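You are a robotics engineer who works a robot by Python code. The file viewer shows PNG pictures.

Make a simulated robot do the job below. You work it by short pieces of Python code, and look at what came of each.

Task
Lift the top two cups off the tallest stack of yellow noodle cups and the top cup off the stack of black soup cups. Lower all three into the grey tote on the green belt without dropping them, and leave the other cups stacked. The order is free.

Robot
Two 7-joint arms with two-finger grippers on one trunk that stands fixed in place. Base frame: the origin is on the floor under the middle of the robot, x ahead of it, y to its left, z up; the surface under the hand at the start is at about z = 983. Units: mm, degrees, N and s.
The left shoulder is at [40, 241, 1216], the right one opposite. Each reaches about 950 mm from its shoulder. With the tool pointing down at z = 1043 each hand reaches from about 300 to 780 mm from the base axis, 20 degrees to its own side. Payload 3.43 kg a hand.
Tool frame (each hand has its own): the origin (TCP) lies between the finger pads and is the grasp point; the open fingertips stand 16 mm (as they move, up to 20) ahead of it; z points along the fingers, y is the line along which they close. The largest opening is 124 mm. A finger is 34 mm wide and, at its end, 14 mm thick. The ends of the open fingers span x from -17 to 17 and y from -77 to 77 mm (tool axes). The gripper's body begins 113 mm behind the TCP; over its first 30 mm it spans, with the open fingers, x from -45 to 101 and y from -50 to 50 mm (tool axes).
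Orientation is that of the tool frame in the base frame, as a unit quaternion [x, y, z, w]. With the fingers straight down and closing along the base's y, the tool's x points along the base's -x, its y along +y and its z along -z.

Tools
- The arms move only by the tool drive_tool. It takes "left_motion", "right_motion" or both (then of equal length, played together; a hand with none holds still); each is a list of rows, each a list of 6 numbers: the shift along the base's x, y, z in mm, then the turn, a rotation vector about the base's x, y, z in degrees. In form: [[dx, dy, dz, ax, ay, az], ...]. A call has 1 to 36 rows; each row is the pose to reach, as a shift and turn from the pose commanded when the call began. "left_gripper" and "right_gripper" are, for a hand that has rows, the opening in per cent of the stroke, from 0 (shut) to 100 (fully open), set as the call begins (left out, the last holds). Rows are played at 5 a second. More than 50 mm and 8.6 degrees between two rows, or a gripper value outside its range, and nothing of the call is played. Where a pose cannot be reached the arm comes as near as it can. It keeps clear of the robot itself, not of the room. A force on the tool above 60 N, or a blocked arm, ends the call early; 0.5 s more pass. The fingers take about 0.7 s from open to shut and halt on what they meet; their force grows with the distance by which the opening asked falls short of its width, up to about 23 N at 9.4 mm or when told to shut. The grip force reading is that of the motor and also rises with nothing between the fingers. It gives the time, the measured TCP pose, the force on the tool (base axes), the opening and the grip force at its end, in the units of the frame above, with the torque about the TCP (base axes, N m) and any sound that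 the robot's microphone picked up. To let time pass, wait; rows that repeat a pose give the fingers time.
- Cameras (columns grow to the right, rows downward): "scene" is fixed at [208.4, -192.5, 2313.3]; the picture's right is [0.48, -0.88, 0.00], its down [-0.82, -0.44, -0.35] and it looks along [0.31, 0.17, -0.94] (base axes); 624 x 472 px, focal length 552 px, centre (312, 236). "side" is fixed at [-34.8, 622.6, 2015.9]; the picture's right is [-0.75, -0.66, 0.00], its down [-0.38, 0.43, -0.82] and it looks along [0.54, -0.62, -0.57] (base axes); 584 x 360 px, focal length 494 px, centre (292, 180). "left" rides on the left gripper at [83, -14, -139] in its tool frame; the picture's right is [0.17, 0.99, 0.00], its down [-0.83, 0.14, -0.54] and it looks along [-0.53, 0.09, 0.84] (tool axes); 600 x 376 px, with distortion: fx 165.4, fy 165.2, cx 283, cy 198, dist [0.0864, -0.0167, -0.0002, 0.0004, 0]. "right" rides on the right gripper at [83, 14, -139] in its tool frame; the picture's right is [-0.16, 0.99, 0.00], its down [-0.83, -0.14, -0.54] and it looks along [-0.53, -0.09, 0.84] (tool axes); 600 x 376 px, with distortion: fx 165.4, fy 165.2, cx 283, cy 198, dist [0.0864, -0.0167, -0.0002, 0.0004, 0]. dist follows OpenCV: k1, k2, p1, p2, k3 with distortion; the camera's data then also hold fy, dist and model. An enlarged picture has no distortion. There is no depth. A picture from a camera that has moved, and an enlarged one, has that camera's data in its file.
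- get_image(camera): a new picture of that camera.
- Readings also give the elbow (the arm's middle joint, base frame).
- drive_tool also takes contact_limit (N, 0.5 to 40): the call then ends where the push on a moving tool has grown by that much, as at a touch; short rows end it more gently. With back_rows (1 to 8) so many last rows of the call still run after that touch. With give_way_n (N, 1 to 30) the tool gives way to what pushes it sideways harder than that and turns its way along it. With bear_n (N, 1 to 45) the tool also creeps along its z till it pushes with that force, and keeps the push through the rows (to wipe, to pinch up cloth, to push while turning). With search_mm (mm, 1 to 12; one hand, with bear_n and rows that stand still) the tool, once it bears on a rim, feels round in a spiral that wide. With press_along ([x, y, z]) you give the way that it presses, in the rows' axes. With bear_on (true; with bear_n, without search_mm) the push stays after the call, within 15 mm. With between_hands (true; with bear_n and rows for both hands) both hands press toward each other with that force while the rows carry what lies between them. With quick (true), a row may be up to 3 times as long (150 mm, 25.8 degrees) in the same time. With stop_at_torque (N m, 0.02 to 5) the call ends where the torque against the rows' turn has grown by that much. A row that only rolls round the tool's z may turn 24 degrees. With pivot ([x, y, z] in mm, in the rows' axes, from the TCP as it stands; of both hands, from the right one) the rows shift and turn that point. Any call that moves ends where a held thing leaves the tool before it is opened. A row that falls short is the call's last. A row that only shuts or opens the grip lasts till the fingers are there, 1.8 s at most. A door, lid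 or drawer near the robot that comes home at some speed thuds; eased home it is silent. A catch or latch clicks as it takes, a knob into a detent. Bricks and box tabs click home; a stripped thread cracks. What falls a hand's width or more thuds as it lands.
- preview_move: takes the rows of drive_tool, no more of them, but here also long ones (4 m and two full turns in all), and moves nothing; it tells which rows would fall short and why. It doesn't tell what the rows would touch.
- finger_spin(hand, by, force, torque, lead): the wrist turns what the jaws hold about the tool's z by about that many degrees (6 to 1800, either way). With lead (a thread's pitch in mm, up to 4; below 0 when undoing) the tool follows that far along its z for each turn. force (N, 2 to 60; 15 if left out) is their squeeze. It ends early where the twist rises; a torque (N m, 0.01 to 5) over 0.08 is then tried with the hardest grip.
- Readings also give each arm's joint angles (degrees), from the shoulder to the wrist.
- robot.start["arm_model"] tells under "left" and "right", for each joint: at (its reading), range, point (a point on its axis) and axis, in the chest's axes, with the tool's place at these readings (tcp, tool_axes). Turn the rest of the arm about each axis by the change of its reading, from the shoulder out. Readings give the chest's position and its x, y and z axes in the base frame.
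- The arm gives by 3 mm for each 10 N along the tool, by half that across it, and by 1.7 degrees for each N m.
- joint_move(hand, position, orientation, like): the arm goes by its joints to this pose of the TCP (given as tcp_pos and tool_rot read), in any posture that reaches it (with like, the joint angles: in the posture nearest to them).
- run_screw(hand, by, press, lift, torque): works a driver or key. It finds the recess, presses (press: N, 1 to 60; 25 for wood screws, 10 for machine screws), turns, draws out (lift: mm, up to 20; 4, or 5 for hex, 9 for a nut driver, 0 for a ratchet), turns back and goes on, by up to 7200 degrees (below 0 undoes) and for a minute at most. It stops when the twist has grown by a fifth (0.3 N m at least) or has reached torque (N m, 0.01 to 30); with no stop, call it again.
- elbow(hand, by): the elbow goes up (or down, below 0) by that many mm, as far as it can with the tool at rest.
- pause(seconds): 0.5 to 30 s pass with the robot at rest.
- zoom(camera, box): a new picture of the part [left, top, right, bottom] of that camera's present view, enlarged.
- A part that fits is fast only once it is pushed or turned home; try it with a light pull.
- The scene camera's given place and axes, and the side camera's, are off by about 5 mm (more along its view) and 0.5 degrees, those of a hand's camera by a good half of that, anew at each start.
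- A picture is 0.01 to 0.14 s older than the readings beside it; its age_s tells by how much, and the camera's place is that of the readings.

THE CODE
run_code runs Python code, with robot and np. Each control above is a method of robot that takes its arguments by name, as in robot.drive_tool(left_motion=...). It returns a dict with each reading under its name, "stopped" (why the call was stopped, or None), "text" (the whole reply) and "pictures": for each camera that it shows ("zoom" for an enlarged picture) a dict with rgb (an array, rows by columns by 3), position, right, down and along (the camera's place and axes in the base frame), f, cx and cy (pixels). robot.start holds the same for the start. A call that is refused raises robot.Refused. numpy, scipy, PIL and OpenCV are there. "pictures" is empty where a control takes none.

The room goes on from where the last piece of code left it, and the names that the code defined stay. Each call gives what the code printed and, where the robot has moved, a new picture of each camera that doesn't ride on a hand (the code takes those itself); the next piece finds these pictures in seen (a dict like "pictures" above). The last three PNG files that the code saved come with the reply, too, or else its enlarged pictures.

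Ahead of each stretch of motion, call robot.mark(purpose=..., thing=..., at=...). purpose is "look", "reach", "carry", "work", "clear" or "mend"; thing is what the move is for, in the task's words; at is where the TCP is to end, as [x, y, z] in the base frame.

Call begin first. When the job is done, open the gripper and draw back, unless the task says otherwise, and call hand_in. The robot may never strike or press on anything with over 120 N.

Request:
begin()

```text
The code runs in /workdir/runs/start0.
time: 0.0
left_tcp_pos: [62.6, 254.6, 286.8]
left_tool_rot: [0.161, 0.985, 0.01, 0.061]
left_force: [-0.3, 0.4, -0.1]
left_ft_torque: [0.0, 0.0, 0.02]
left_width: 123.8
left_grasp_force: 0.0
left_joint angles: [-17.2, 4.6, -11.5, 35.5, 0.0, -12.6, 0.0]
left_elbow: [-38.5, 266.3, 854.9]
right_tcp_pos: [424.1, -144.1, 1309.9]
right_tool_rot: [0.002, 1.0, 0.001, 0.0]
right_force: [-0.3, 1.0, 0.5]
right_ft_torque: [-0.01, 0.01, 0.01]
right_width: 124.0
right_grasp_force: 0.1
right_joint angles: [131.8, 33.6, -90.5, 94.2, -105.8, 139.5, -166.6]
right_elbow: [278.1, -418.5, 1429.9]
chest position: [0.1, -0.1, 1215.9]
chest axes: [[1.0, 0.0, 0.0], [0.0, 1.0, 0.0], [0.0, 0.0, 1.0]]
at 0 s; pictures: scene, side
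```

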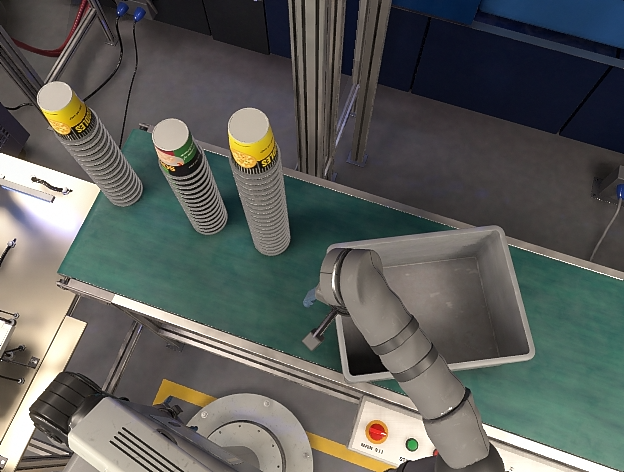

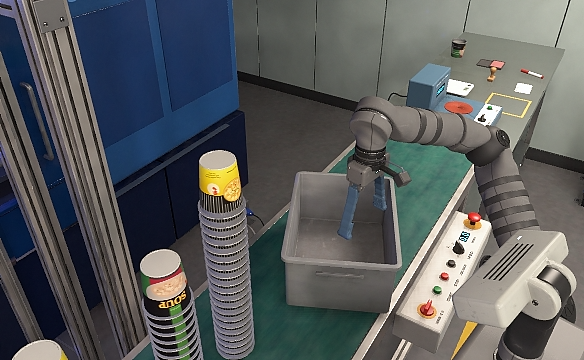

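```python
from PIL import Image
print(robot.start.keys())
print(robot.start['arm_model'])
P=robot.start['pictures']
for k,v in P.items(): print(k,{a:b for a,b in v.items() if a!='rgb'})
z1=robot.zoom(camera='scene',box=[200,90,320,270])
z2=robot.zoom(camera='side',box=[170,135,280,245])
z3=robot.zoom(camera='scene',box=[20,60,300,270])
for z in (z1,z2,z3):
    print(z['pictures']['zoom']['rgb'].shape,{a:b for a,b in z['pictures']['zoom'].items() if a!='rgb'})
```

```text
dict_keys(['stopped', 'text', 'time', 'left_tcp_pos', 'left_tool_rot', 'left_force', 'left_ft_torque', 'left_width', 'left_grasp_force', 'left_joint angles', 'left_elbow', 'right_tcp_pos', 'right_tool_rot', 'right_force', 'right_ft_torque', 'right_width', 'right_grasp_force', 'right_joint angles', 'right_elbow', 'chest position', 'chest axes', 'pictures', 'arm_model'])
{'left': {'at': [-17.19, 4.58, -11.46, 35.52, 0.0, -12.61, 0.0], 'range': [[-66.0, 170.0], [-23.0, 147.0], [-147.0, 147.0], [2.0, 144.0], [-164.0, 164.0], [-164.0, 164.0], [-172.0, 172.0]], 'point': [[40.0, 168.3, 0.0], [40.0, 241.2, 0.0], [7.6, 250.0, -104.6], [-38.8, 264.3, -358.3], [-35.7, 265.4, -469.2], [32.5, 254.1, -684.6], [39.3, 254.1, -739.2]], 'axis': [[0.0, -1.0, 0.0], [0.9553, 0.0, -0.2955], [0.2946, -0.0798, 0.9523], [-0.2129, -0.9769, -0.016], [-0.3016, 0.0501, 0.9521], [-0.3352, -0.8209, 0.4624], [-0.1227, -0.0002, 0.9924]], 'slides': [False, False, False, False, False, False, False], 'tcp': [62.6, 254.1, -927.8], 'tool_axes': [[-0.9407, 0.3187, -0.1162], [0.3163, 0.9479, 0.0393], [0.1227, 0.0002, -0.9924]]}, 'right': {'at': [131.79, 33.58, -90.49, 94.17, -105.79, 139.49, -166.63], 'range': [[-66.0, 170.0], [-23.0, 147.0], [-147.0, 147.0], [2.0, 144.0], [-164.0, 164.0], [-164.0, 164.0], [-172.0, 172.0]], 'point': [[40.0, -168.4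, 0.0], [40.0, -241.3, 0.0], [108.2, -302.0, 61.0], [280.6, -417.8, 214.7], [340.4, -340.4, 267.0], [424.6, -143.3, 339.6], [424.6, -143.3, 284.6]], 'axis': [[0.0, -1.0, 0.0], [0.6665, 0.0, -0.7455], [0.6211, -0.5532, 0.5552], [-0.6629, 0.0072, 0.7487], [0.3718, 0.8711, 0.3209], [-0.1993, 0.8432, -0.4993], [0.0001, 0.001, -1.0]], 'slides': [False, False, False, False, False, False, False], 'tcp': [424.6, -143.1, 94.6], 'tool_axes': [[-1.0, 0.0009, -0.0001], [0.0009, 1.0, 0.001], [0.0001, 0.001, -1.0]]}}
scene {'position': array([ 208.4, -192.5, 2313.3]), 'right': array([ 0.4751, -0.8799,  0.    ]), 'down': array([-0.8227, -0.4442, -0.3547]), 'along': array([ 0.3121,  0.1685, -0.935 ]), 'f': 552.5, 'cx': 312.0, 'cy': 236.0, 'age_s': 0.123}
right {'position': array([ 341.5, -130. , 1451.2]), 'right': array([0.1675, 0.9858, 0.0022]), 'down': array([ 0.8299, -0.1423,  0.5395]), 'along': array([ 0.5321, -0.0886, -0.842 ]), 'f': 165.4, 'cx': 283.0, 'cy': 198.0, 'fy': 165.2, 'dist': array([ 0.0864, -0.0167, -0.0002,  0.0004,  0.    ]), 'model': 'radial', 'age_s': 0.096}
left {'position': array([-37.4, 266.7, 415.7]), 'right': array([0.1565, 0.9876, 0.0173]), 'down': array([ 0.7596, -0.1315,  0.637 ]), 'along': array([ 0.6313, -0.0866, -0.7707]), 'f': 165.4, 'cx': 283.0, 'cy': 198.0, 'fy': 165.2, 'dist': array([ 0.0864, -0.0167, -0.0002,  0.0004,  0.    ]), 'model': 'radial', 'age_s': 0.125}
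side {'position': array([ -34.8,  622.6, 2015.9]), 'right': array([-0.7519, -0.6593,  0.    ]), 'down': array([-0.375 ,  0.4277, -0.8225]), 'along': array([ 0.5423, -0.6184, -0.5688]), 'f': 494.5, 'cx': 292.0, 'cy': 180.0, 'age_s': 0.104}
(472, 624, 3) {'position': array([ 208.4, -192.5, 2313.3]), 'right': array([ 0.4751, -0.8799,  0.    ]), 'down': array([-0.8227, -0.4442, -0.3547]), 'along': array([ 0.3121,  0.1685, -0.935 ]), 'f': 1448.8, 'cx': 448.4, 'cy': 382.8, 'age_s': 0.123}
(360, 584, 3) {'position': array([ -34.8,  622.6, 2015.9]), 'right': array([-0.7519, -0.6593,  0.    ]), 'down': array([-0.375 ,  0.4277, -0.8225]), 'along': array([ 0.5423, -0.6184, -0.5688]), 'f': 1618.5, 'cx': 511.3, 'cy': 147.3, 'age_s': 0.104}
(472, 624, 3) {'position': array([ 208.4, -192.5, 2313.3]), 'right': array([ 0.4751, -0.8799,  0.    ]), 'down': array([-0.8227, -0.4442, -0.3547]), 'along': array([ 0.3121,  0.1685, -0.935 ]), 'f': 1231.3, 'cx': 650.7, 'cy': 394.2, 'age_s': 0.123}
at 0 s; pictures: 002_zoom.png, 003_zoom.png, 004_zoom.png
```

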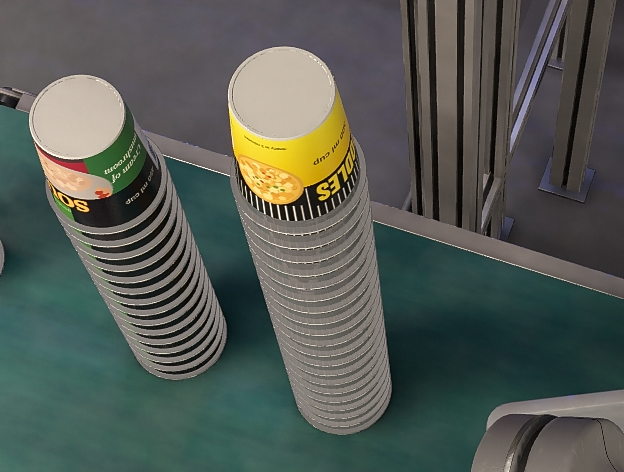

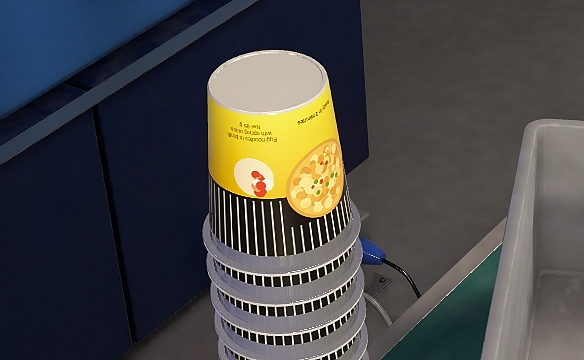

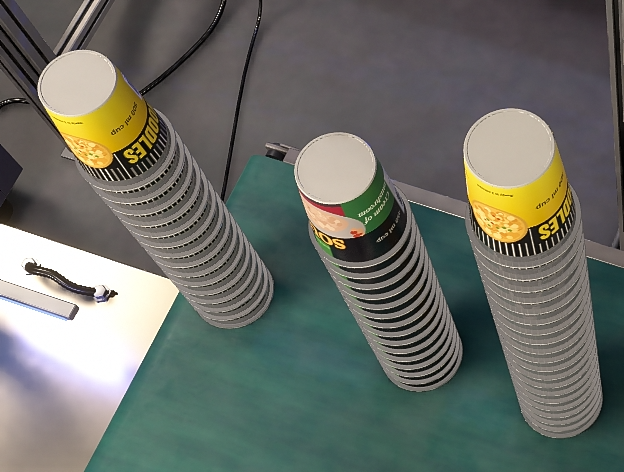

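```python
def Z(cam,box):
    return robot.zoom(camera=cam,box=box)['pictures']['zoom']
zs_A=z1['pictures']['zoom']; zd_A=z2['pictures']['zoom']; zs_all=z3['pictures']['zoom']
zd_B=Z('side',[110,240,220,350])
zd_C=Z('side',[0,290,110,360])
zd_all=Z('side',[0,130,300,360])
for z in (zd_B,zd_C,zd_all): print({a:b for a,b in z.items() if a in('f','cx','cy')})
```

```text
{'f': 1618.5, 'cx': 707.6, 'cy': -196.4}
{'f': 2543.4, 'cx': 1501.7, 'cy': -565.7}
{'f': 774.1, 'cx': 457.0, 'cy': 78.3}
at 0 s; pictures: 005_zoom.png, 006_zoom.png, 007_zoom.png
```

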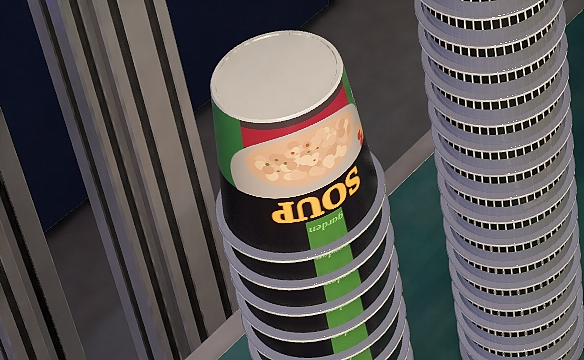

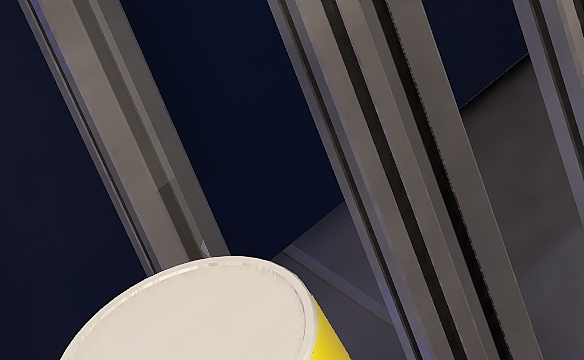

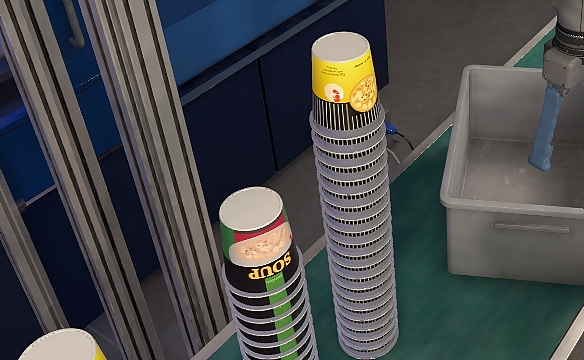

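```python
import cv2
def ray(c,u,v):
    if 'dist' in c and c.get('dist') is not None:
        K=np.array([[c['f'],0,c['cx']],[0,c['fy'],c['cy']],[0,0,1]])
        x,y=cv2.undistortPointsIter(np.array([[[u,v]]],float),K,np.array(c['dist']),None,None,(3,100,1e-9))[0,0]
    else:
        x=(u-c['cx'])/c['f']; y=(v-c['cy'])/c['f']
    d=c['along']+x*c['right']+y*c['down']
    return np.array(c['position'],float),d/np.linalg.norm(d)
def tri(*rs):
    A=np.zeros((3,3));b=np.zeros(3)
    for o,d in rs:
        M=np.eye(3)-np.outer(d,d);A+=M;b+=M@o
    p=np.linalg.solve(A,b)
    return p,[np.linalg.norm(np.cross(p-o,d)) for o,d in rs]
def atz(c,u,v,z):
    o,d=ray(c,u,v);return o+d*(z-o[2])/d[2]
def proj(c,p):
    p=np.atleast_2d(p)-c['position']
    x=p@c['right']/(p@c['along']);y=p@c['down']/(p@c['along'])
    if c.get('dist') is not None:
        k1,k2,p1,p2,k3=c['dist'];r2=x*x+y*y;g=1+k1*r2+k2*r2**2+k3*r2**3
        x,y=x*g+2*p1*x*y+p2*(r2+2*x*x),y*g+p1*(r2+2*y*y)+2*p2*x*y
        return np.c_[x*c['f']+c['cx'],y*c['fy']+c['cy']]
    return np.c_[x*c['f']+c['cx'],y*c['f']+c['cy']]
np.set_printoptions(precision=1,suppress=True)
print('A top',tri(ray(zs_A,282,92.5),ray(zd_A,268,82)))
print('B top',tri(ray(zs_A,77.5,117.5),ray(zd_B,277,76)))
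print('C top',tri(ray(zs_all,77,83),ray(zd_C,187,335)))
S=P['scene'];D=P['side']
for n,(u,v) in dict(A=(343,393),B=(182,337)).items(): print(n,'bottom',atz(zs_A,u,v,983))
print('C bottom',atz(zs_all,233,290,983))
# tote
print('tote far-left', tri(ray(S,329,246),ray(D,283,262)))
print('tote near-left', tri(ray(S,345,381),ray(D,401,268)))
print('tote far-right', tri(ray(S,502,226),ray(D,297,172)))
print('tote near-right', tri(ray(S,534,358),ray(D,394,176)))
r=robot.get_image(camera='right')['pictures']['right']
Image.fromarray(r['rgb']).resize((1200,752)).save('r.png')
zt=Z('scene',[310,200,550,400]); Image.fromarray(zt['rgb']).save('zt.png')
zt2=Z('side',[260,150,430,320]); Image.fromarray(zt2['rgb']).save('zt2.png')
```

```text
A top (array([ 587.4,  130.7, 1525.6]), [np.float64(6.034793902940088), np.float64(6.034793902939988)])
B top (array([ 560.7,  301.4, 1402.4]), [np.float64(5.043346593774671), np.float64(5.043346593774556)])
C top (array([ 522.1,  535.9, 1419.2]), [np.float64(2.479748682122747), np.float64(2.479748682122886)])
A bottom [594. 133. 983.]
B bottom [569.5 303.4 983. ]
C bottom [532.6 549.2 983. ]
tote far-left (array([ 582.3,  -32.4, 1151.9]), [np.float64(10.947706358943655), np.float64(10.947706358943572)])
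tote near-left (array([ 341.1, -195.3, 1163.8]), [np.float64(6.826200325825472), np.float64(6.826200325825442)])
tote far-right (array([ 808.6, -351.7, 1160. ]), [np.float64(8.39227083776372), np.float64(8.392270837764011)])
tote near-right (array([ 560.7, -513.8, 1172.6]), [np.float64(9.509633449258798), np.float64(9.50963344925864)])
at 0 s; pictures: r.png, zt.png, zt2.png
```

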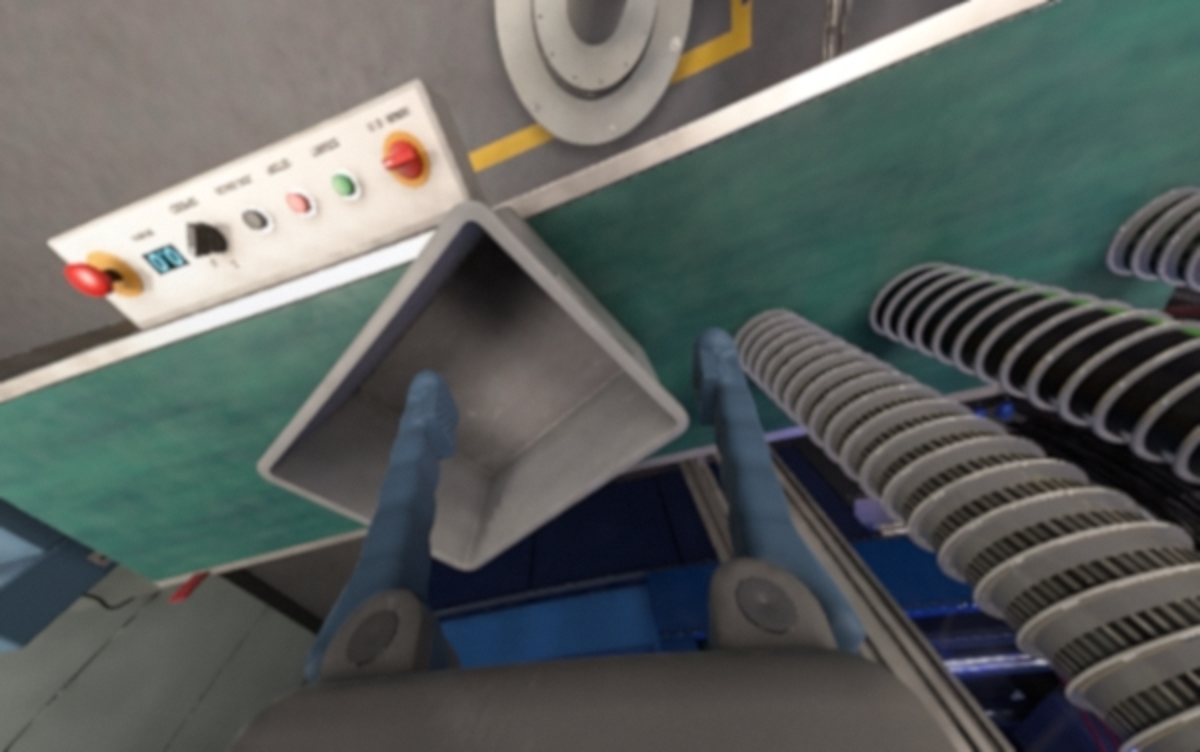

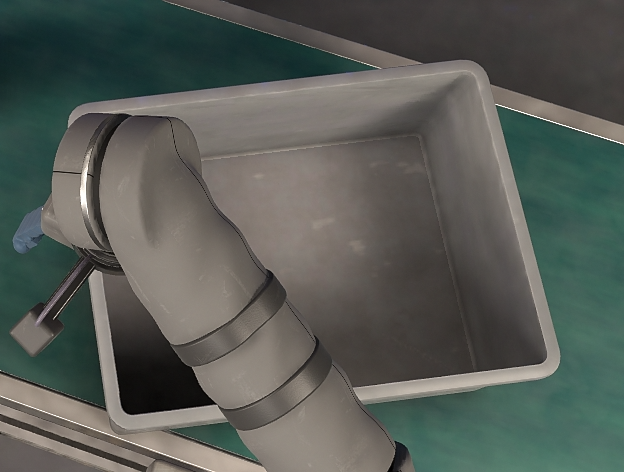

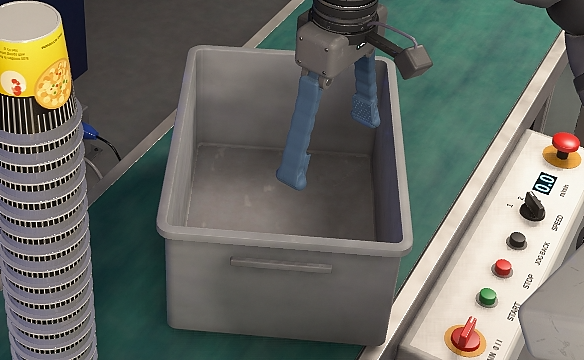

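```python
from scipy.optimize import least_squares
from scipy.spatial.transform import Rotation as R
def circ(c,r,n=120):
    t=np.linspace(0,2*np.pi,n,endpoint=False)
    return np.c_[c[0]+r*np.cos(t),c[1]+r*np.sin(t),np.full(n,c[2])]
def topmask(z,seed):
    im=z['rgb'];hsv=cv2.cvtColor(im,cv2.COLOR_RGB2HSV)
    m=((hsv[...,1]<55)&(hsv[...,2]>135)).astype(np.uint8)
    m=cv2.morphologyEx(m,cv2.MORPH_CLOSE,np.ones((5,5),np.uint8))
    m=cv2.morphologyEx(m,cv2.MORPH_OPEN,np.ones((5,5),np.uint8))
    n,l=cv2.connectedComponents(m)
    mm=(l==l[seed[1],seed[0]]).astype(np.uint8)
    cs,_=cv2.findContours(mm,cv2.RETR_EXTERNAL,cv2.CHAIN_APPROX_NONE)
    return max(cs,key=len)[:,0,:].astype(float)
def fitcirc(z,pts,zz):
    q=np.array([atz(z,u,v,zz) for u,v in pts])[:,:2]
    f=lambda p:np.linalg.norm(q-p[:2],axis=1)-p[2]
    s=least_squares(f,[*q.mean(0),34],loss='soft_l1',f_scale=0.5)
    return s.x,np.std(f(s.x))
for nm,z,seed,zz in (('A scene',zs_A,(282,92),1526),('A side',zd_A,(268,82),1526),('B scene',zs_A,(77,117),1402),('B side',zd_B,(277,76),1402),('C scene',zs_all,(77,83),1419)):
    print(nm,fitcirc(z,topmask(z,seed),zz))
def overlay(z,curves,name,s=2):
    im=cv2.resize(z['rgb'],None,fx=s,fy=s,interpolation=cv2.INTER_CUBIC).copy()
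    for cu in curves:
        for u,v in proj(z,cu):
            if abs(u)<5000 and abs(v)<5000: cv2.circle(im,(int(round((u+.5)*s-.5)),int(round((v+.5)*s-.5))),1,(255,0,0),-1)
    Image.fromarray(im).save(name)
a,_=fitcirc(zd_A,topmask(zd_A,(268,82)),1526)
b,_=fitcirc(zd_B,topmask(zd_B,(277,76)),1402)
overlay(zd_A,[circ([a[0],a[1],1526],a[2])]+[circ([a[0],a[1],1526-105-22*i],47.5,60) for i in range(3)],'a.png')
overlay(zd_B,[circ([b[0],b[1],1402],b[2])]+[circ([b[0],b[1],1402-105-22*i],47.5,60) for i in range(3)],'b.png')
overlay(r,[circ([590,132,983+22*i],47.5,40) for i in range(0,20,3)]+[circ([565,302,983+22*i],47.5,40) for i in range(0,15,3)],'c.png')
```

```text
A scene (array([593.3, 134.8,  33.6]), np.float64(0.22732680983332887))
A side (array([579.7, 131.2,  33.5]), np.float64(0.3283001870236907))
B scene (array([566.2, 306.5,  34.7]), np.float64(0.510963769828317))
B side (array([555.7, 300.2,  34.7]), np.float64(0.27260072015835657))
C scene (array([531.8, 543.6,  39.1]), np.float64(14.812466657750212))
at 0 s; pictures: a.png, b.png, c.png
```

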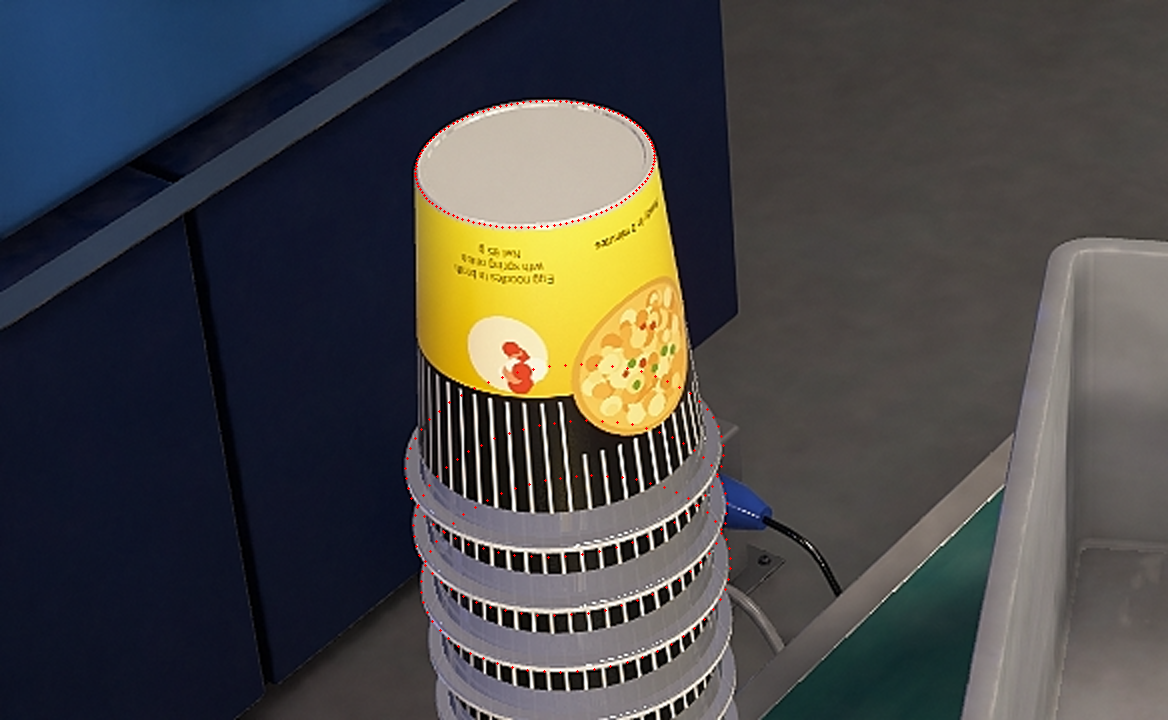

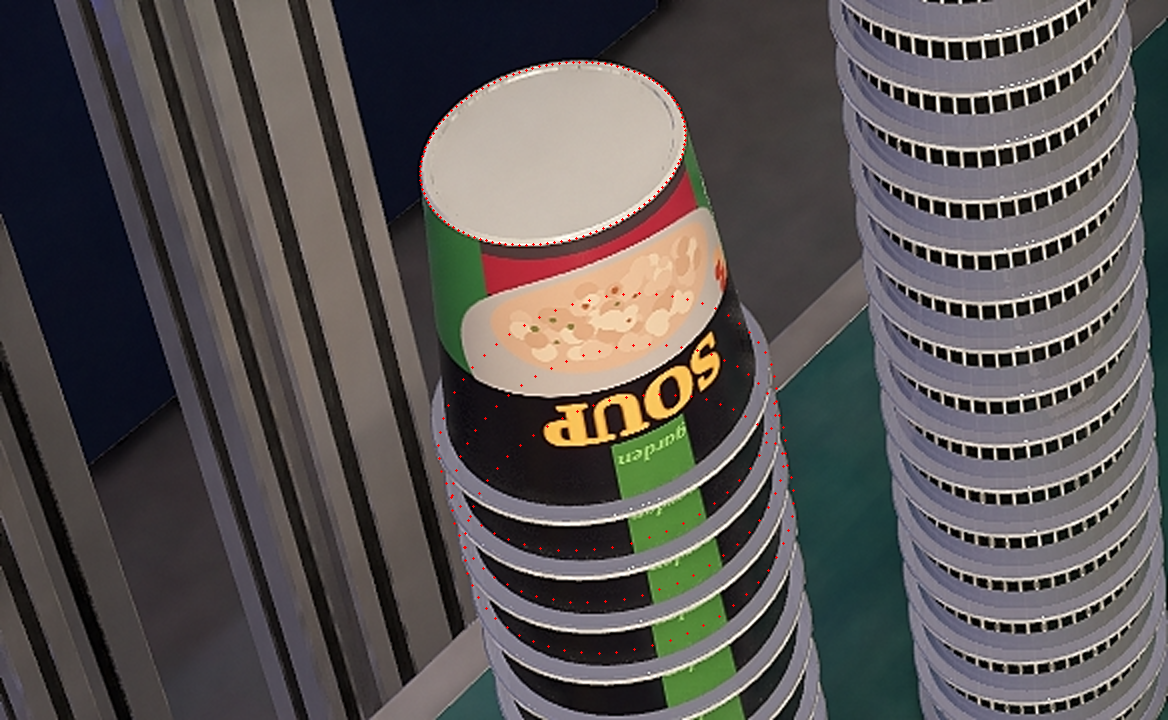

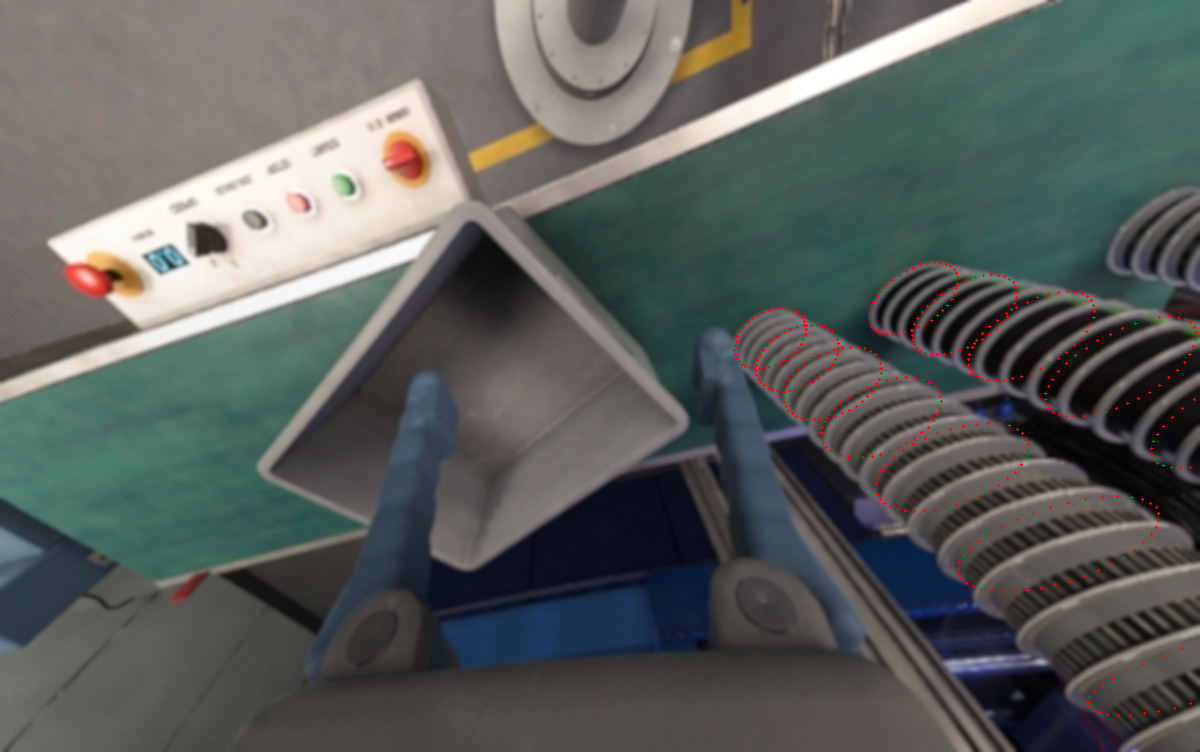

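```python
def Rtool(head,tilt):
    h=np.radians(head);t=np.radians(tilt)
    z=np.array([np.cos(h)*np.cos(t),np.sin(h)*np.cos(t),-np.sin(t)])
    # camera (tool +x) on the upper side
    x=np.array([np.cos(h)*np.sin(t),np.sin(h)*np.sin(t),np.cos(t)])
    return R.from_matrix(np.c_[x,np.cross(z,x),z])
def Rtool_dn(head,tilt):
    return Rtool(head,tilt)*R.from_euler('z',180,degrees=True)
AM=robot.start['arm_model']['right'];CH=np.array([0.1,-0.1,1215.9])
def fk(q):
    Rm=np.eye(3);t=np.zeros(3);pts=[]
    for i in range(7):
        p=np.array(AM['point'][i]);a=np.array(AM['axis'][i]);a=a/np.linalg.norm(a)
        pts.append(Rm@p+t+CH)
        Ri=R.from_rotvec(a*np.radians(q[i]-AM['at'][i])).as_matrix()
        t=Rm@(p-Ri@p)+t;Rm=Rm@Ri
    return Rm@np.array(AM['tcp'])+t+CH,R.from_matrix(Rm@np.array(AM['tool_axes']).T),np.array(pts)
p0=np.array(robot.start['right_tcp_pos']);R0=R.from_quat(robot.start['right_tool_rot']);q0=np.array(robot.start['right_joint angles'])
def row(p,Rr,pb,Rb): return [*map(float,np.array(p)-pb),*map(float,(Rr*Rb.inv()).as_rotvec(degrees=True))]
for nm,F in (('up',Rtool),('dn',Rtool_dn)):
  for t in (25,30,35,40):
    Rr=F(34,t);zt_=Rr.as_matrix()[:,2]
    g=np.array([590,132,1500.])
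    rows=[row(g-100*zt_,Rr,p0,R0),row(g,Rr,p0,R0),row(g+[0,0,98],Rr,p0,R0)]
    print(nm,t,robot.preview_move(right_motion=rows)['text'])
h1=Z('right',[120,90,360,300]); Image.fromarray(h1['rgb']).resize((1200,752),Image.BICUBIC).save('h1.png')
print({a:b for a,b in h1.items() if a!='rgb'})
h2=Z('side',[325,85,545,250]); Image.fromarray(h2['rgb']).resize((1168,720),Image.BICUBIC).save('h2.png')
```

```text
up 25 every row is in reach
up 30 every row is in reach
up 35 every row is in reach
up 40 right hand would fall short: row 3 (row 3: the arm would meet the robot's body; short by 30.0 mm and 0.0 degrees; no clear posture reaches the last pose from here; it does with the tool turned by [23.0, -10.0, 16.0] degrees about the base axes)
dn 25 right hand would fall short: row 3 (row 3: joint 7 at its end (1 is at the shoulder); short by 6.0 mm and 0.0 degrees; another posture of the arm reaches the last pose)
dn 30 right hand would fall short: row 3 (row 3: joint 7 at its end (1 is at the shoulder); short by 42.0 mm and 0.0 degrees; another posture of the arm reaches the last pose)
dn 35 right hand would fall short: row 3 (row 3: joint 7 at its end (1 is at the shoulder); short by 80.0 mm and 0.0 degrees; another posture of the arm reaches the last pose)
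dn 40 right hand would fall short: row 1, 2, 3 (row 1: joint 7 at its end (1 is at the shoulder); short by 132.0 mm and 22.0 degrees; no clear posture reaches the last pose from here; it does with the tool turned by [23.0, -10.0, 16.0] degrees about the base axes)
{'position': array([ 341.5, -130. , 1451.2]), 'right': array([0.2, 1. , 0. ]), 'down': array([ 0.8, -0.1,  0.5]), 'along': array([ 0.5, -0.1, -0.8]), 'f': 306.5, 'cx': 372.2, 'cy': 193.2, 'age_s': 0.096}
at 0 s; pictures: scene, side, h1.png, h2.png
```

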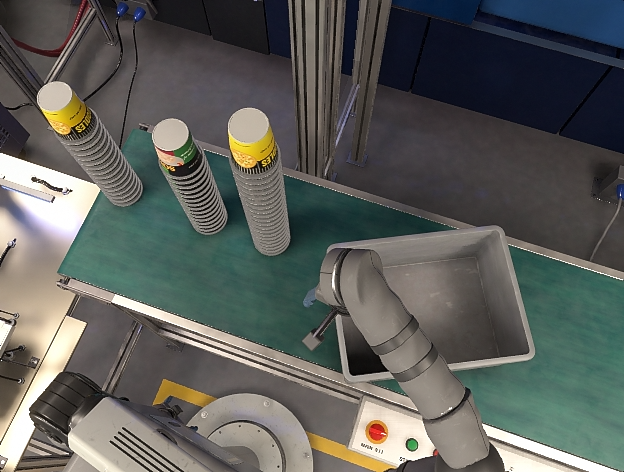

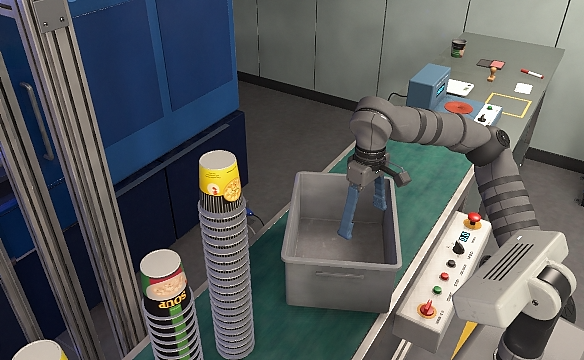

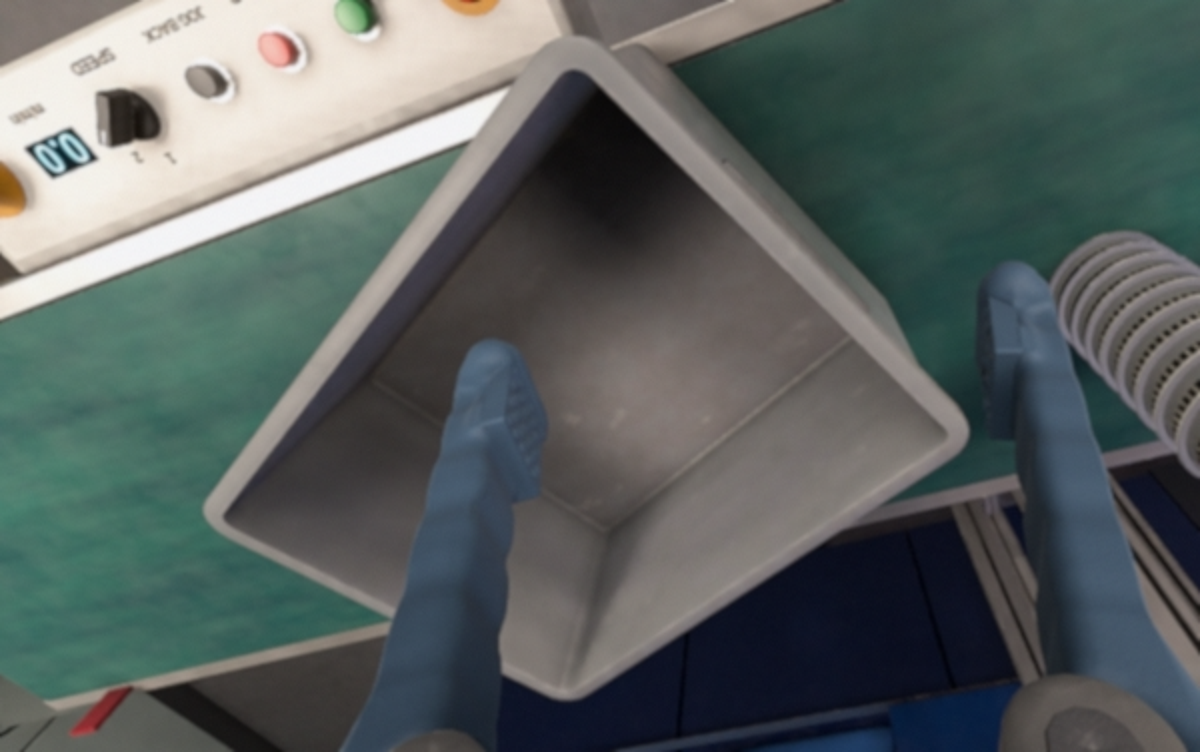

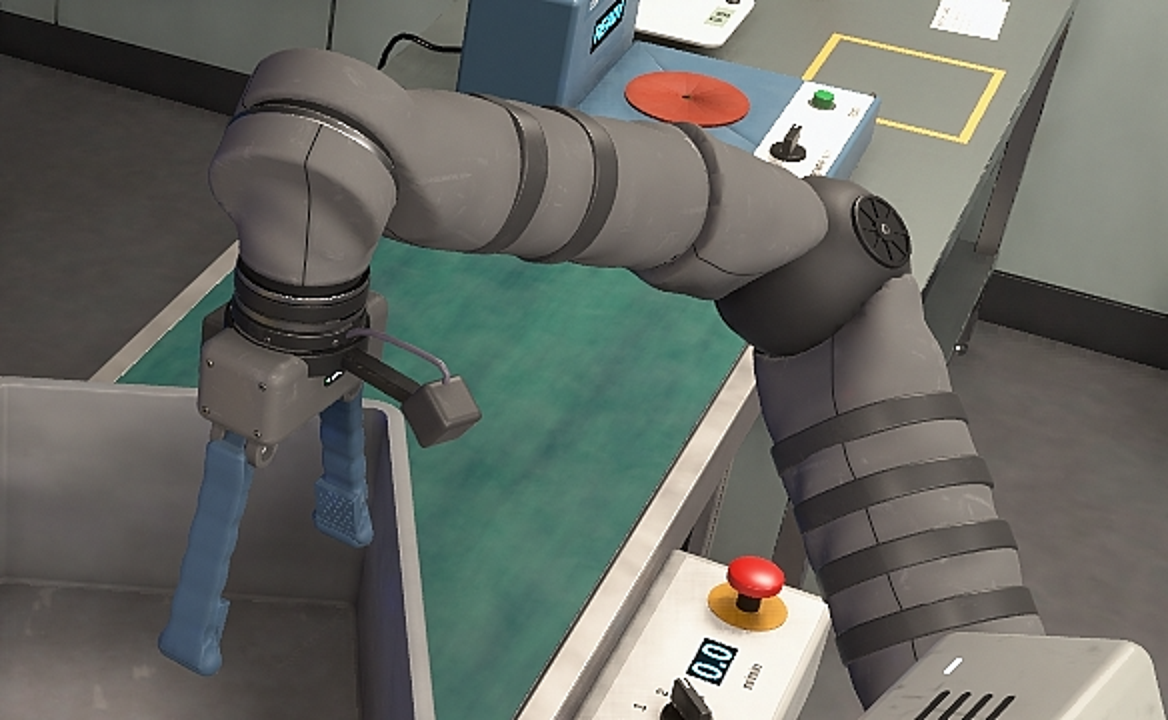

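```python
np.set_printoptions(precision=2,suppress=True)
H=lambda u,v:ray(h1,(u+.5)/2-.5,(v+.5)/2-.5)
def Hz(u,v,z):
    o,d=H(u,v);return o+d*(z-o[2])/d[2]
print('floor far-right',tri(H(608,532),ray(zt,420,134),ray(zt2,196,144)),Hz(608,532,987),atz(zt,420,134,987),atz(zt2,196,144,987))
print('floor near-right',tri(H(370,380),ray(zt2,372,155)),Hz(370,380,987),atz(zt2,372,155,987))
print('floor far edge',Hz(848,340,987),atz(zt,205,159,987))
print('rim inner near-left',tri(H(574,68),ray(zt,123,414)))
print('rim inner near-right',tri(H(221,518),ray(zt,547,362)))
print('rim inner far-right',tri(H(568,690),ray(zt,473,71)))
for zz in (1150,1160,1170):
    c=np.array([Hz(574,62,zz),Hz(218,520,zz),Hz(568,692,zz),Hz(952,436,zz)])
    print(zz,c,np.linalg.norm(c-np.roll(c,1,0),axis=1))
    c=np.array([atz(zt,121,416,zz),atz(zt,549,364,zz),atz(zt,475,69,zz)]);print(c)
print('estop',tri(ray(r,43,139),ray(D,473,215)))
print('fingers in side',proj(h2,np.array([p0+[0,69,-16],p0+[0,-69,-16]]))*2)
```

```text
floor far-right (array([ 791.29, -349.43,  986.08]), [np.float64(3.2305077785553413), np.float64(8.47291322287972), np.float64(6.861653713613879)]) [ 790.34 -352.39  987.  ] [ 798.6  -344.93  987.  ] [ 782.18 -347.21  987.  ]
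floor near-right (array([ 571.56, -514.89,  977.76]), [np.float64(4.024254119874097), np.float64(4.024254119874108)]) [ 571.2  -507.02  987.  ] [ 561.91 -504.86  987.  ]
floor far edge [602.69 -83.69 987.  ] [ 663.72 -154.22  987.  ]
rim inner near-left (array([ 355.68, -196.12, 1197.53]), [np.float64(2.177315893454109), np.float64(2.1773158934539563)])
rim inner near-right (array([ 569.69, -503.86, 1167.16]), [np.float64(7.022272423874083), np.float64(7.022272423874164)])
rim inner far-right (array([ 801.14, -350.78, 1158.36]), [np.float64(6.539191299406172), np.float64(6.539191299406218)])
1150 [[ 353.65 -206.87 1150.  ]
 [ 577.04 -530.7  1150.  ]
 [ 812.   -362.89 1150.  ]
 [ 588.77  -42.04 1150.  ]] [287.14 393.41 288.73 390.86]
[[ 361.78 -196.24 1150.  ]
 [ 581.13 -508.25 1150.  ]
 [ 812.21 -347.45 1150.  ]]
1160 [[ 353.25 -204.32 1160.  ]
 [ 569.22 -517.4  1160.  ]
 [ 796.38 -355.16 1160.  ]
 [ 580.56  -44.96 1160.  ]] [277.61 380.35 279.15 377.88]
[[ 360.46 -196.21 1160.  ]
 [ 577.92 -505.54 1160.  ]
 [ 807.02 -346.12 1160.  ]]
1170 [[ 352.85 -201.76 1170.  ]
 [ 561.4  -504.1  1170.  ]
 [ 780.76 -347.42 1170.  ]
 [ 572.35  -47.88 1170.  ]] [268.07 367.29 269.56 364.91]
[[ 359.14 -196.18 1170.  ]
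 [ 574.72 -502.82 1170.  ]
 [ 801.83 -344.79 1170.  ]]
estop (array([ 360.95, -742.5 ,  984.85]), [np.float64(0.7049713196246391), np.float64(0.7049713196247186)])
fingers in side [[187.37 658.59]
 [337.78 532.61]]
at 0 s; pictures: none, as the robot has not moved
```

```python
from scipy.spatial.transform import Slerp
TC=np.array([573,-279.]);TU=np.array([0.571,-0.821]);TV=np.array([0.821,0.571])
def T(u,v,z): return np.array([*(TC+u*TU+v*TV),z])
tp=[]
for zz in np.r_[np.arange(990,1162,10),1164]:
    for off in ([0] if zz<1150 else [0,7,14]):
        hu,hv=186+off,136+off
        for s in np.arange(-1,1.001,0.025):
            tp+=[T(s*hu,hv,zz),T(s*hu,-hv,zz),T(hu,s*hv,zz),T(-hu,s*hv,zz)]
tote_pts=np.array(tp)
def stack_pts(x,y,top,h=105,rt=34,bot=983):
    o=[circ([x,y,zz],47.5,36) for zz in np.r_[np.arange(bot,top-h,10),top-h]]
    o+=[circ([x,y,top-d],rt+0.09*d,36) for d in np.arange(0,h,6)]+[circ([x,y,top],rr,24) for rr in (10,22)]
    return np.vstack(o)
def boxd(p,lo,hi):
    d=np.maximum(np.array(lo)-p,p-np.array(hi));return (np.linalg.norm(np.maximum(d,0),axis=1)+np.minimum(d.max(1),0)).min()
def segd(p,a,b):
    t=np.clip((p-a)@(b-a)/((b-a)@(b-a)),0,1);return np.linalg.norm(p-a-t[:,None]*(b-a),axis=1).min()
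def clear(p,Rr,pts,w=124,q=None):
    l=Rr.inv().apply(pts-p);o={}
    la=l.copy();la[:,1]=abs(la[:,1])
    o['fing']=min(boxd(la,[-17,w/2,-20],[17,w/2+15,20]),segd(la,np.array([0,w/2+10,-20.]),np.array([0,45,-113.]))-17)
    o['body']=min(boxd(l,[-45,-52,-145],[45,52,-113]),boxd(l,[-45,-68,-195],[45,68,-135]))
    o['cam']=boxd(l,[40,-12,-175],[112,40,-115])
    o['wrist']=segd(l,np.array([0,0,-230.]),np.array([0,0,-250.]))-58
    if q is not None:
        J=fk(q)[2];o['fore']=segd(pts,J[3],J[5])-55;o['upper']=segd(pts,J[1],J[3])-62
    return {k:round(float(v)) for k,v in o.items()}
LIM=np.array(AM['range'])
def ik(p,Rr,q,n=30):
    q=np.array(q,float)
    for _ in range(n):
        pp,RR,_j=fk(q);e=np.r_[p-pp,300*(Rr*RR.inv()).as_rotvec()]
        if np.linalg.norm(e)<0.2:break
        Jm=np.zeros((6,7))
        for i in range(7):
            d=q.copy();d[i]+=0.01;p2,R2,_j=fk(d);Jm[:,i]=np.r_[p2-pp,300*(R2*RR.inv()).as_rotvec()]/0.01
        dq=Jm.T@np.linalg.solve(Jm@Jm.T+0.01*np.eye(6),e)
        q=np.clip(q+dq*min(1,8/abs(dq).max()),LIM[:,0],LIM[:,1])
    return q,np.linalg.norm(e)
def bez(ps,s):
    ps=[np.array(p,float) for p in ps]
    while len(ps)>1: ps=[a*(1-s)+b*s for a,b in zip(ps,ps[1:])]
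    return ps[0]
def ease(n,k=3):
    v=np.minimum(np.minimum(np.arange(1,n+1),np.arange(n,0,-1)),k).astype(float);return np.cumsum(v)/v.sum()
A=np.array([589,132,1524.]);B=np.array([564,303,1401.])
sA=stack_pts(*A);sB=stack_pts(*B,h=96,rt=35)
RA=Rtool(34,33);zA=RA.as_matrix()[:,2]
gA=A-[0,0,24];preA=gA-95*zA
sl=Slerp([0,1],R.concatenate([R0,RA]));print('turn',(RA*R0.inv()).as_rotvec(degrees=True))
path=[(bez([p0,p0+[0,30,170],preA-90*zA,preA],s),sl(min(1,s))) for s in ease(21)]
q=q0
for p,Rr in path:
    q,e=ik(p,Rr,q);print(p.round(),q.round(),round(e,1),fk(q)[2][3].round(),min(clear(p,Rr,sA,q=q).values()))
print(robot.preview_move(right_motion=[row(p,Rr,p0,R0) for p,Rr in path])['text'])
for (u,v) in ((120,62),(120,-55),(-120,62),(-120,-45),(0,70)):
    for hd in (-70,-55,-40,-25,-10,60,75,90,105):
        c=clear(T(u,v,1066),Rtool(hd,33),tote_pts,w=95)
        if min(c.values())>5: print(u,v,hd,c)
hz=Z('right',[180,130,400,270])
fp=[p0+R0.apply(np.array([[x,sy*y,16] for x in np.linspace(-17,17,12) for y in (62,77)])) for sy in (1,-1)]
fp+=[p0+R0.apply(np.array([[x,sy*62,zz] for zz in np.linspace(-16,16,9) for x in (-17,17)])) for sy in (1,-1)]
overlay(hz,fp,'a.png')
h2=Z('side',[325,185,405,245]); Image.fromarray(h2['rgb']).resize((1168,720),Image.BICUBIC).save('h2.png')
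```

```text
turn [  70.85   21.65 -130.39]
[ 424. -142. 1319.] [ 132.   34.  -90.   93. -105.  140. -165.] 0.2 [ 280. -418. 1432.] 195
[ 424. -138. 1336.] [ 132.   33.  -89.   90. -105.  141. -162.] 0.0 [ 279. -416. 1435.] 189
[ 425. -131. 1362.] [ 133.   32.  -87.   85. -104.  142. -157.] 0.0 [ 278. -411. 1439.] 180
[ 427. -121. 1386.] [ 133.   31.  -85.   81. -103.  143. -150.] 0.0 [ 279. -404. 1443.] 170
[ 429. -110. 1410.] [ 133.   30.  -82.   77. -102.  143. -143.] 0.0 [ 281. -397. 1446.] 162
[ 431.  -98. 1432.] [ 133.   28.  -79.   74. -102.  142. -135.] 0.0 [ 284. -389. 1448.] 152
[ 435.  -85. 1452.] [ 132.   27.  -76.   71. -101.  140. -126.] 0.0 [ 287. -380. 1451.] 145
[ 438.  -71. 1472.] [ 132.   25.  -73.   68. -101.  138. -116.] 0.1 [ 290. -371. 1452.] 134
[ 443.  -56. 1489.] [ 132.   24.  -70.   66. -102.  135. -106.] 0.1 [ 293. -362. 1454.] 123
[ 447.  -41. 1506.] [ 131.   22.  -67.   65. -103.  131.  -96.] 0.1 [ 295. -353. 1456.] 112
[ 453.  -25. 1520.] [ 131.   21.  -64.   65. -104.  128.  -86.] 0.1 [ 298. -345. 1457.] 102
[ 459.  -10. 1532.] [ 131.   19.  -62.   64. -105.  124.  -76.] 0.1 [ 300. -336. 1458.] 96
[ 465.    5. 1543.] [ 130.   18.  -60.   65. -107.  120.  -65.] 0.1 [ 302. -328. 1459.] 92
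[ 472.   20. 1551.] [ 130.   16.  -58.   65. -110.  117.  -55.] 0.1 [ 305. -319. 1459.] 89
[ 479.   34. 1557.] [ 130.   15.  -57.   66. -113.  114.  -45.] 0.1 [ 307. -311. 1459.] 85
[ 487.   48. 1561.] [ 130.   14.  -57.   67. -116.  112.  -35.] 0.1 [ 309. -303. 1460.] 80
[ 495.   60. 1563.] [ 129.   12.  -57.   68. -119.  110.  -25.] 0.1 [ 310. -294. 1459.] 76
[ 504.   71. 1562.] [ 129.   11.  -57.   70. -123.  108.  -15.] 0.1 [ 312. -286. 1459.] 70
[ 513.   80. 1558.] [ 129.   10.  -58.   71. -127.  107.   -5.] 0.1 [ 314. -277. 1458.] 63
[ 520.   85. 1554.] [ 129.    9.  -59.   72. -130.  107.    1.] 0.0 [ 315. -272. 1458.] 59
[ 523.   87. 1552.] [ 129.    9.  -60.   72. -131.  107.    4.] 0.0 [ 316. -269. 1457.] 56
every row is in reach
120 62 -40 {'fing': 6, 'body': 33, 'cam': 81, 'wrist': 52}
120 62 -25 {'fing': 7, 'body': 45, 'cam': 95, 'wrist': 42}
120 -55 -70 {'fing': 13, 'body': 40, 'cam': 60, 'wrist': 52}
120 -55 -55 {'fing': 7, 'body': 12, 'cam': 41, 'wrist': 27}
-120 62 90 {'fing': 8, 'body': 35, 'cam': 78, 'wrist': 29}
-120 62 105 {'fing': 7, 'body': 42, 'cam': 60, 'wrist': 57}
at 0 s; pictures: scene, side, a.png, h2.png
```

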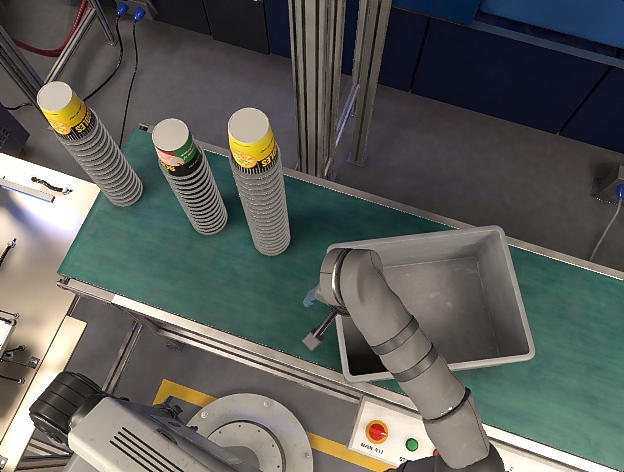

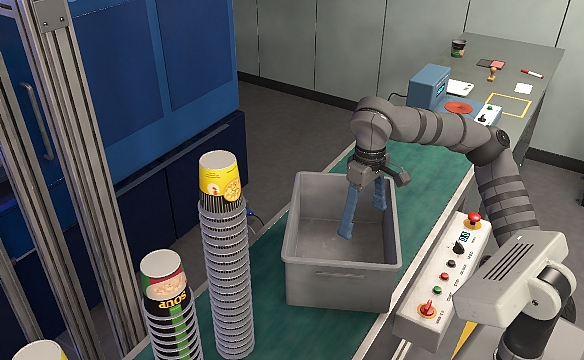

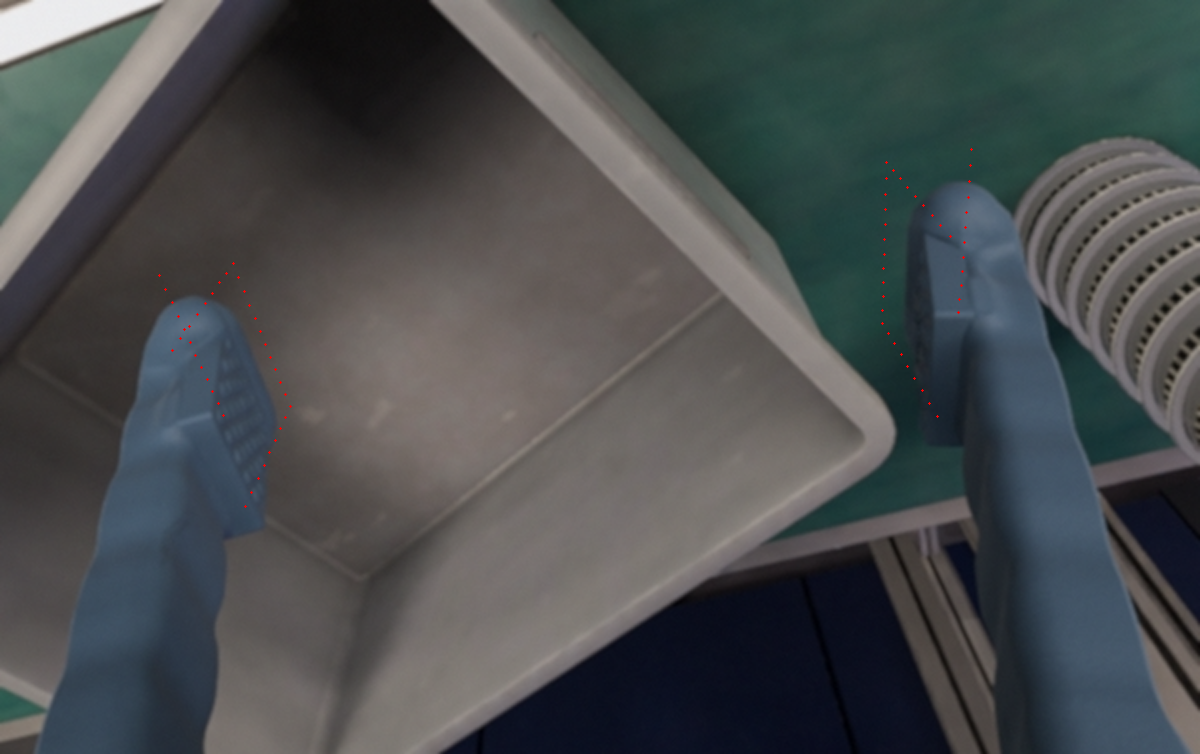

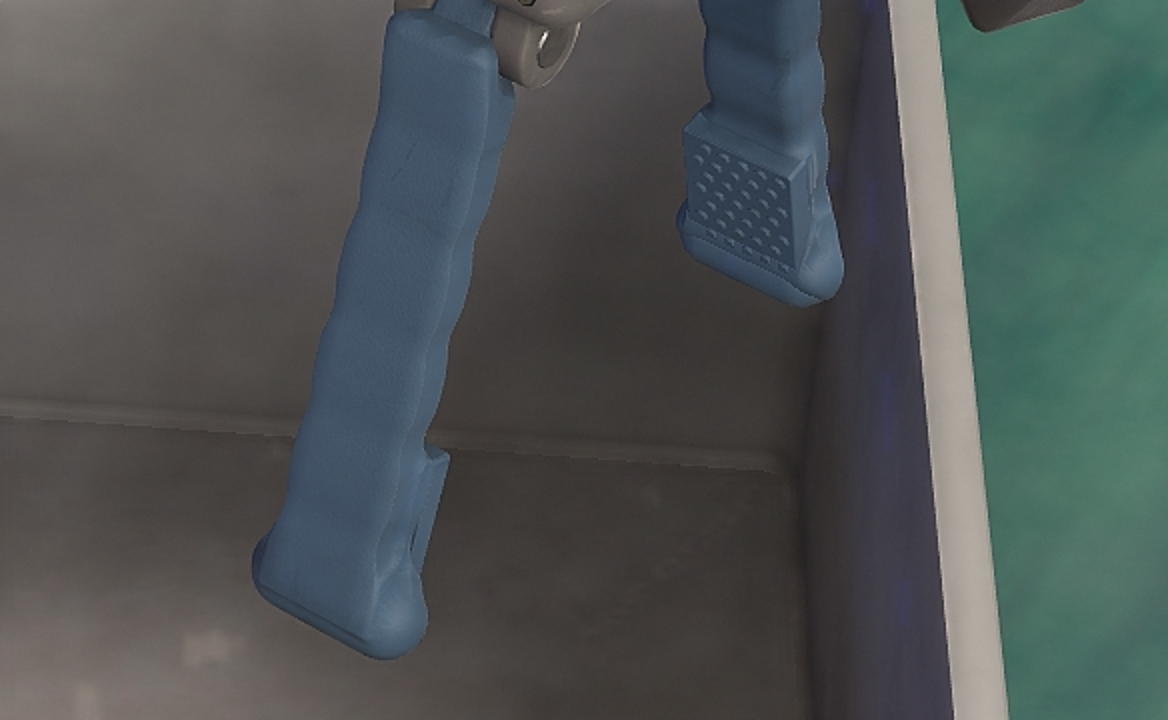

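```python
cur={'p':p0.copy(),'R':R0,'q':q0}
def show(res):
    print('stopped:',res['stopped'],'| t',res['time'],'pos',res['right_tcp_pos'],'F',res['right_force'],'M',res['right_ft_torque'],'w',res['right_width'],'gf',res['right_grasp_force'],'\n q',res['right_joint angles'],'elbow',res['right_elbow'])
    for l in res['text'].splitlines():
        if not l.startswith(('left_','right_','chest','time')): print('  >',l)
def go(path,**kw):
    rows=[row(p,Rr,cur['p'],cur['R']) for p,Rr in path]
    res=robot.drive_tool(right_motion=rows,**kw)
    if res['stopped'] is None: cur['p'],cur['R']=np.array(path[-1][0],float),path[-1][1]
    else: cur['p'],cur['R']=np.array(res['right_tcp_pos']),R.from_quat(res['right_tool_rot'])
    cur['q']=np.array(res['right_joint angles']);cur['mp']=np.array(res['right_tcp_pos']);cur['mR']=R.from_quat(res['right_tool_rot'])
    show(res);print(' err',cur['mp']-cur['p'],(cur['mR']*cur['R'].inv()).as_rotvec(degrees=True));return res
robot.mark(purpose='reach',thing='top cup of the tallest stack of yellow noodle cups',at=[float(x) for x in gA])
res=go(path)
hz=Z('right',[170,140,410,320])
overlay(hz,[circ(A,33.5),circ(A-[0,0,105],47)],'a.png')
```

```text
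stopped: None | t 4.7 pos [522.9, 90.3, 1550.8] F [-0.1, -0.1, 0.0] M [-0.01, 0.01, 0.02] w 124.0 gf 0.1 
 q [133.2, 10.4, -67.8, 71.4, -120.7, 99.3, 7.2] elbow [298.2, -281.3, 1472.9]
  > right joints allow a turn about the tool's z of: [180.0, -180.0]
 err [-0.05  2.85 -0.94] [-0.29  0.02  0.4 ]
at 5 s; pictures: scene, side, a.png
```

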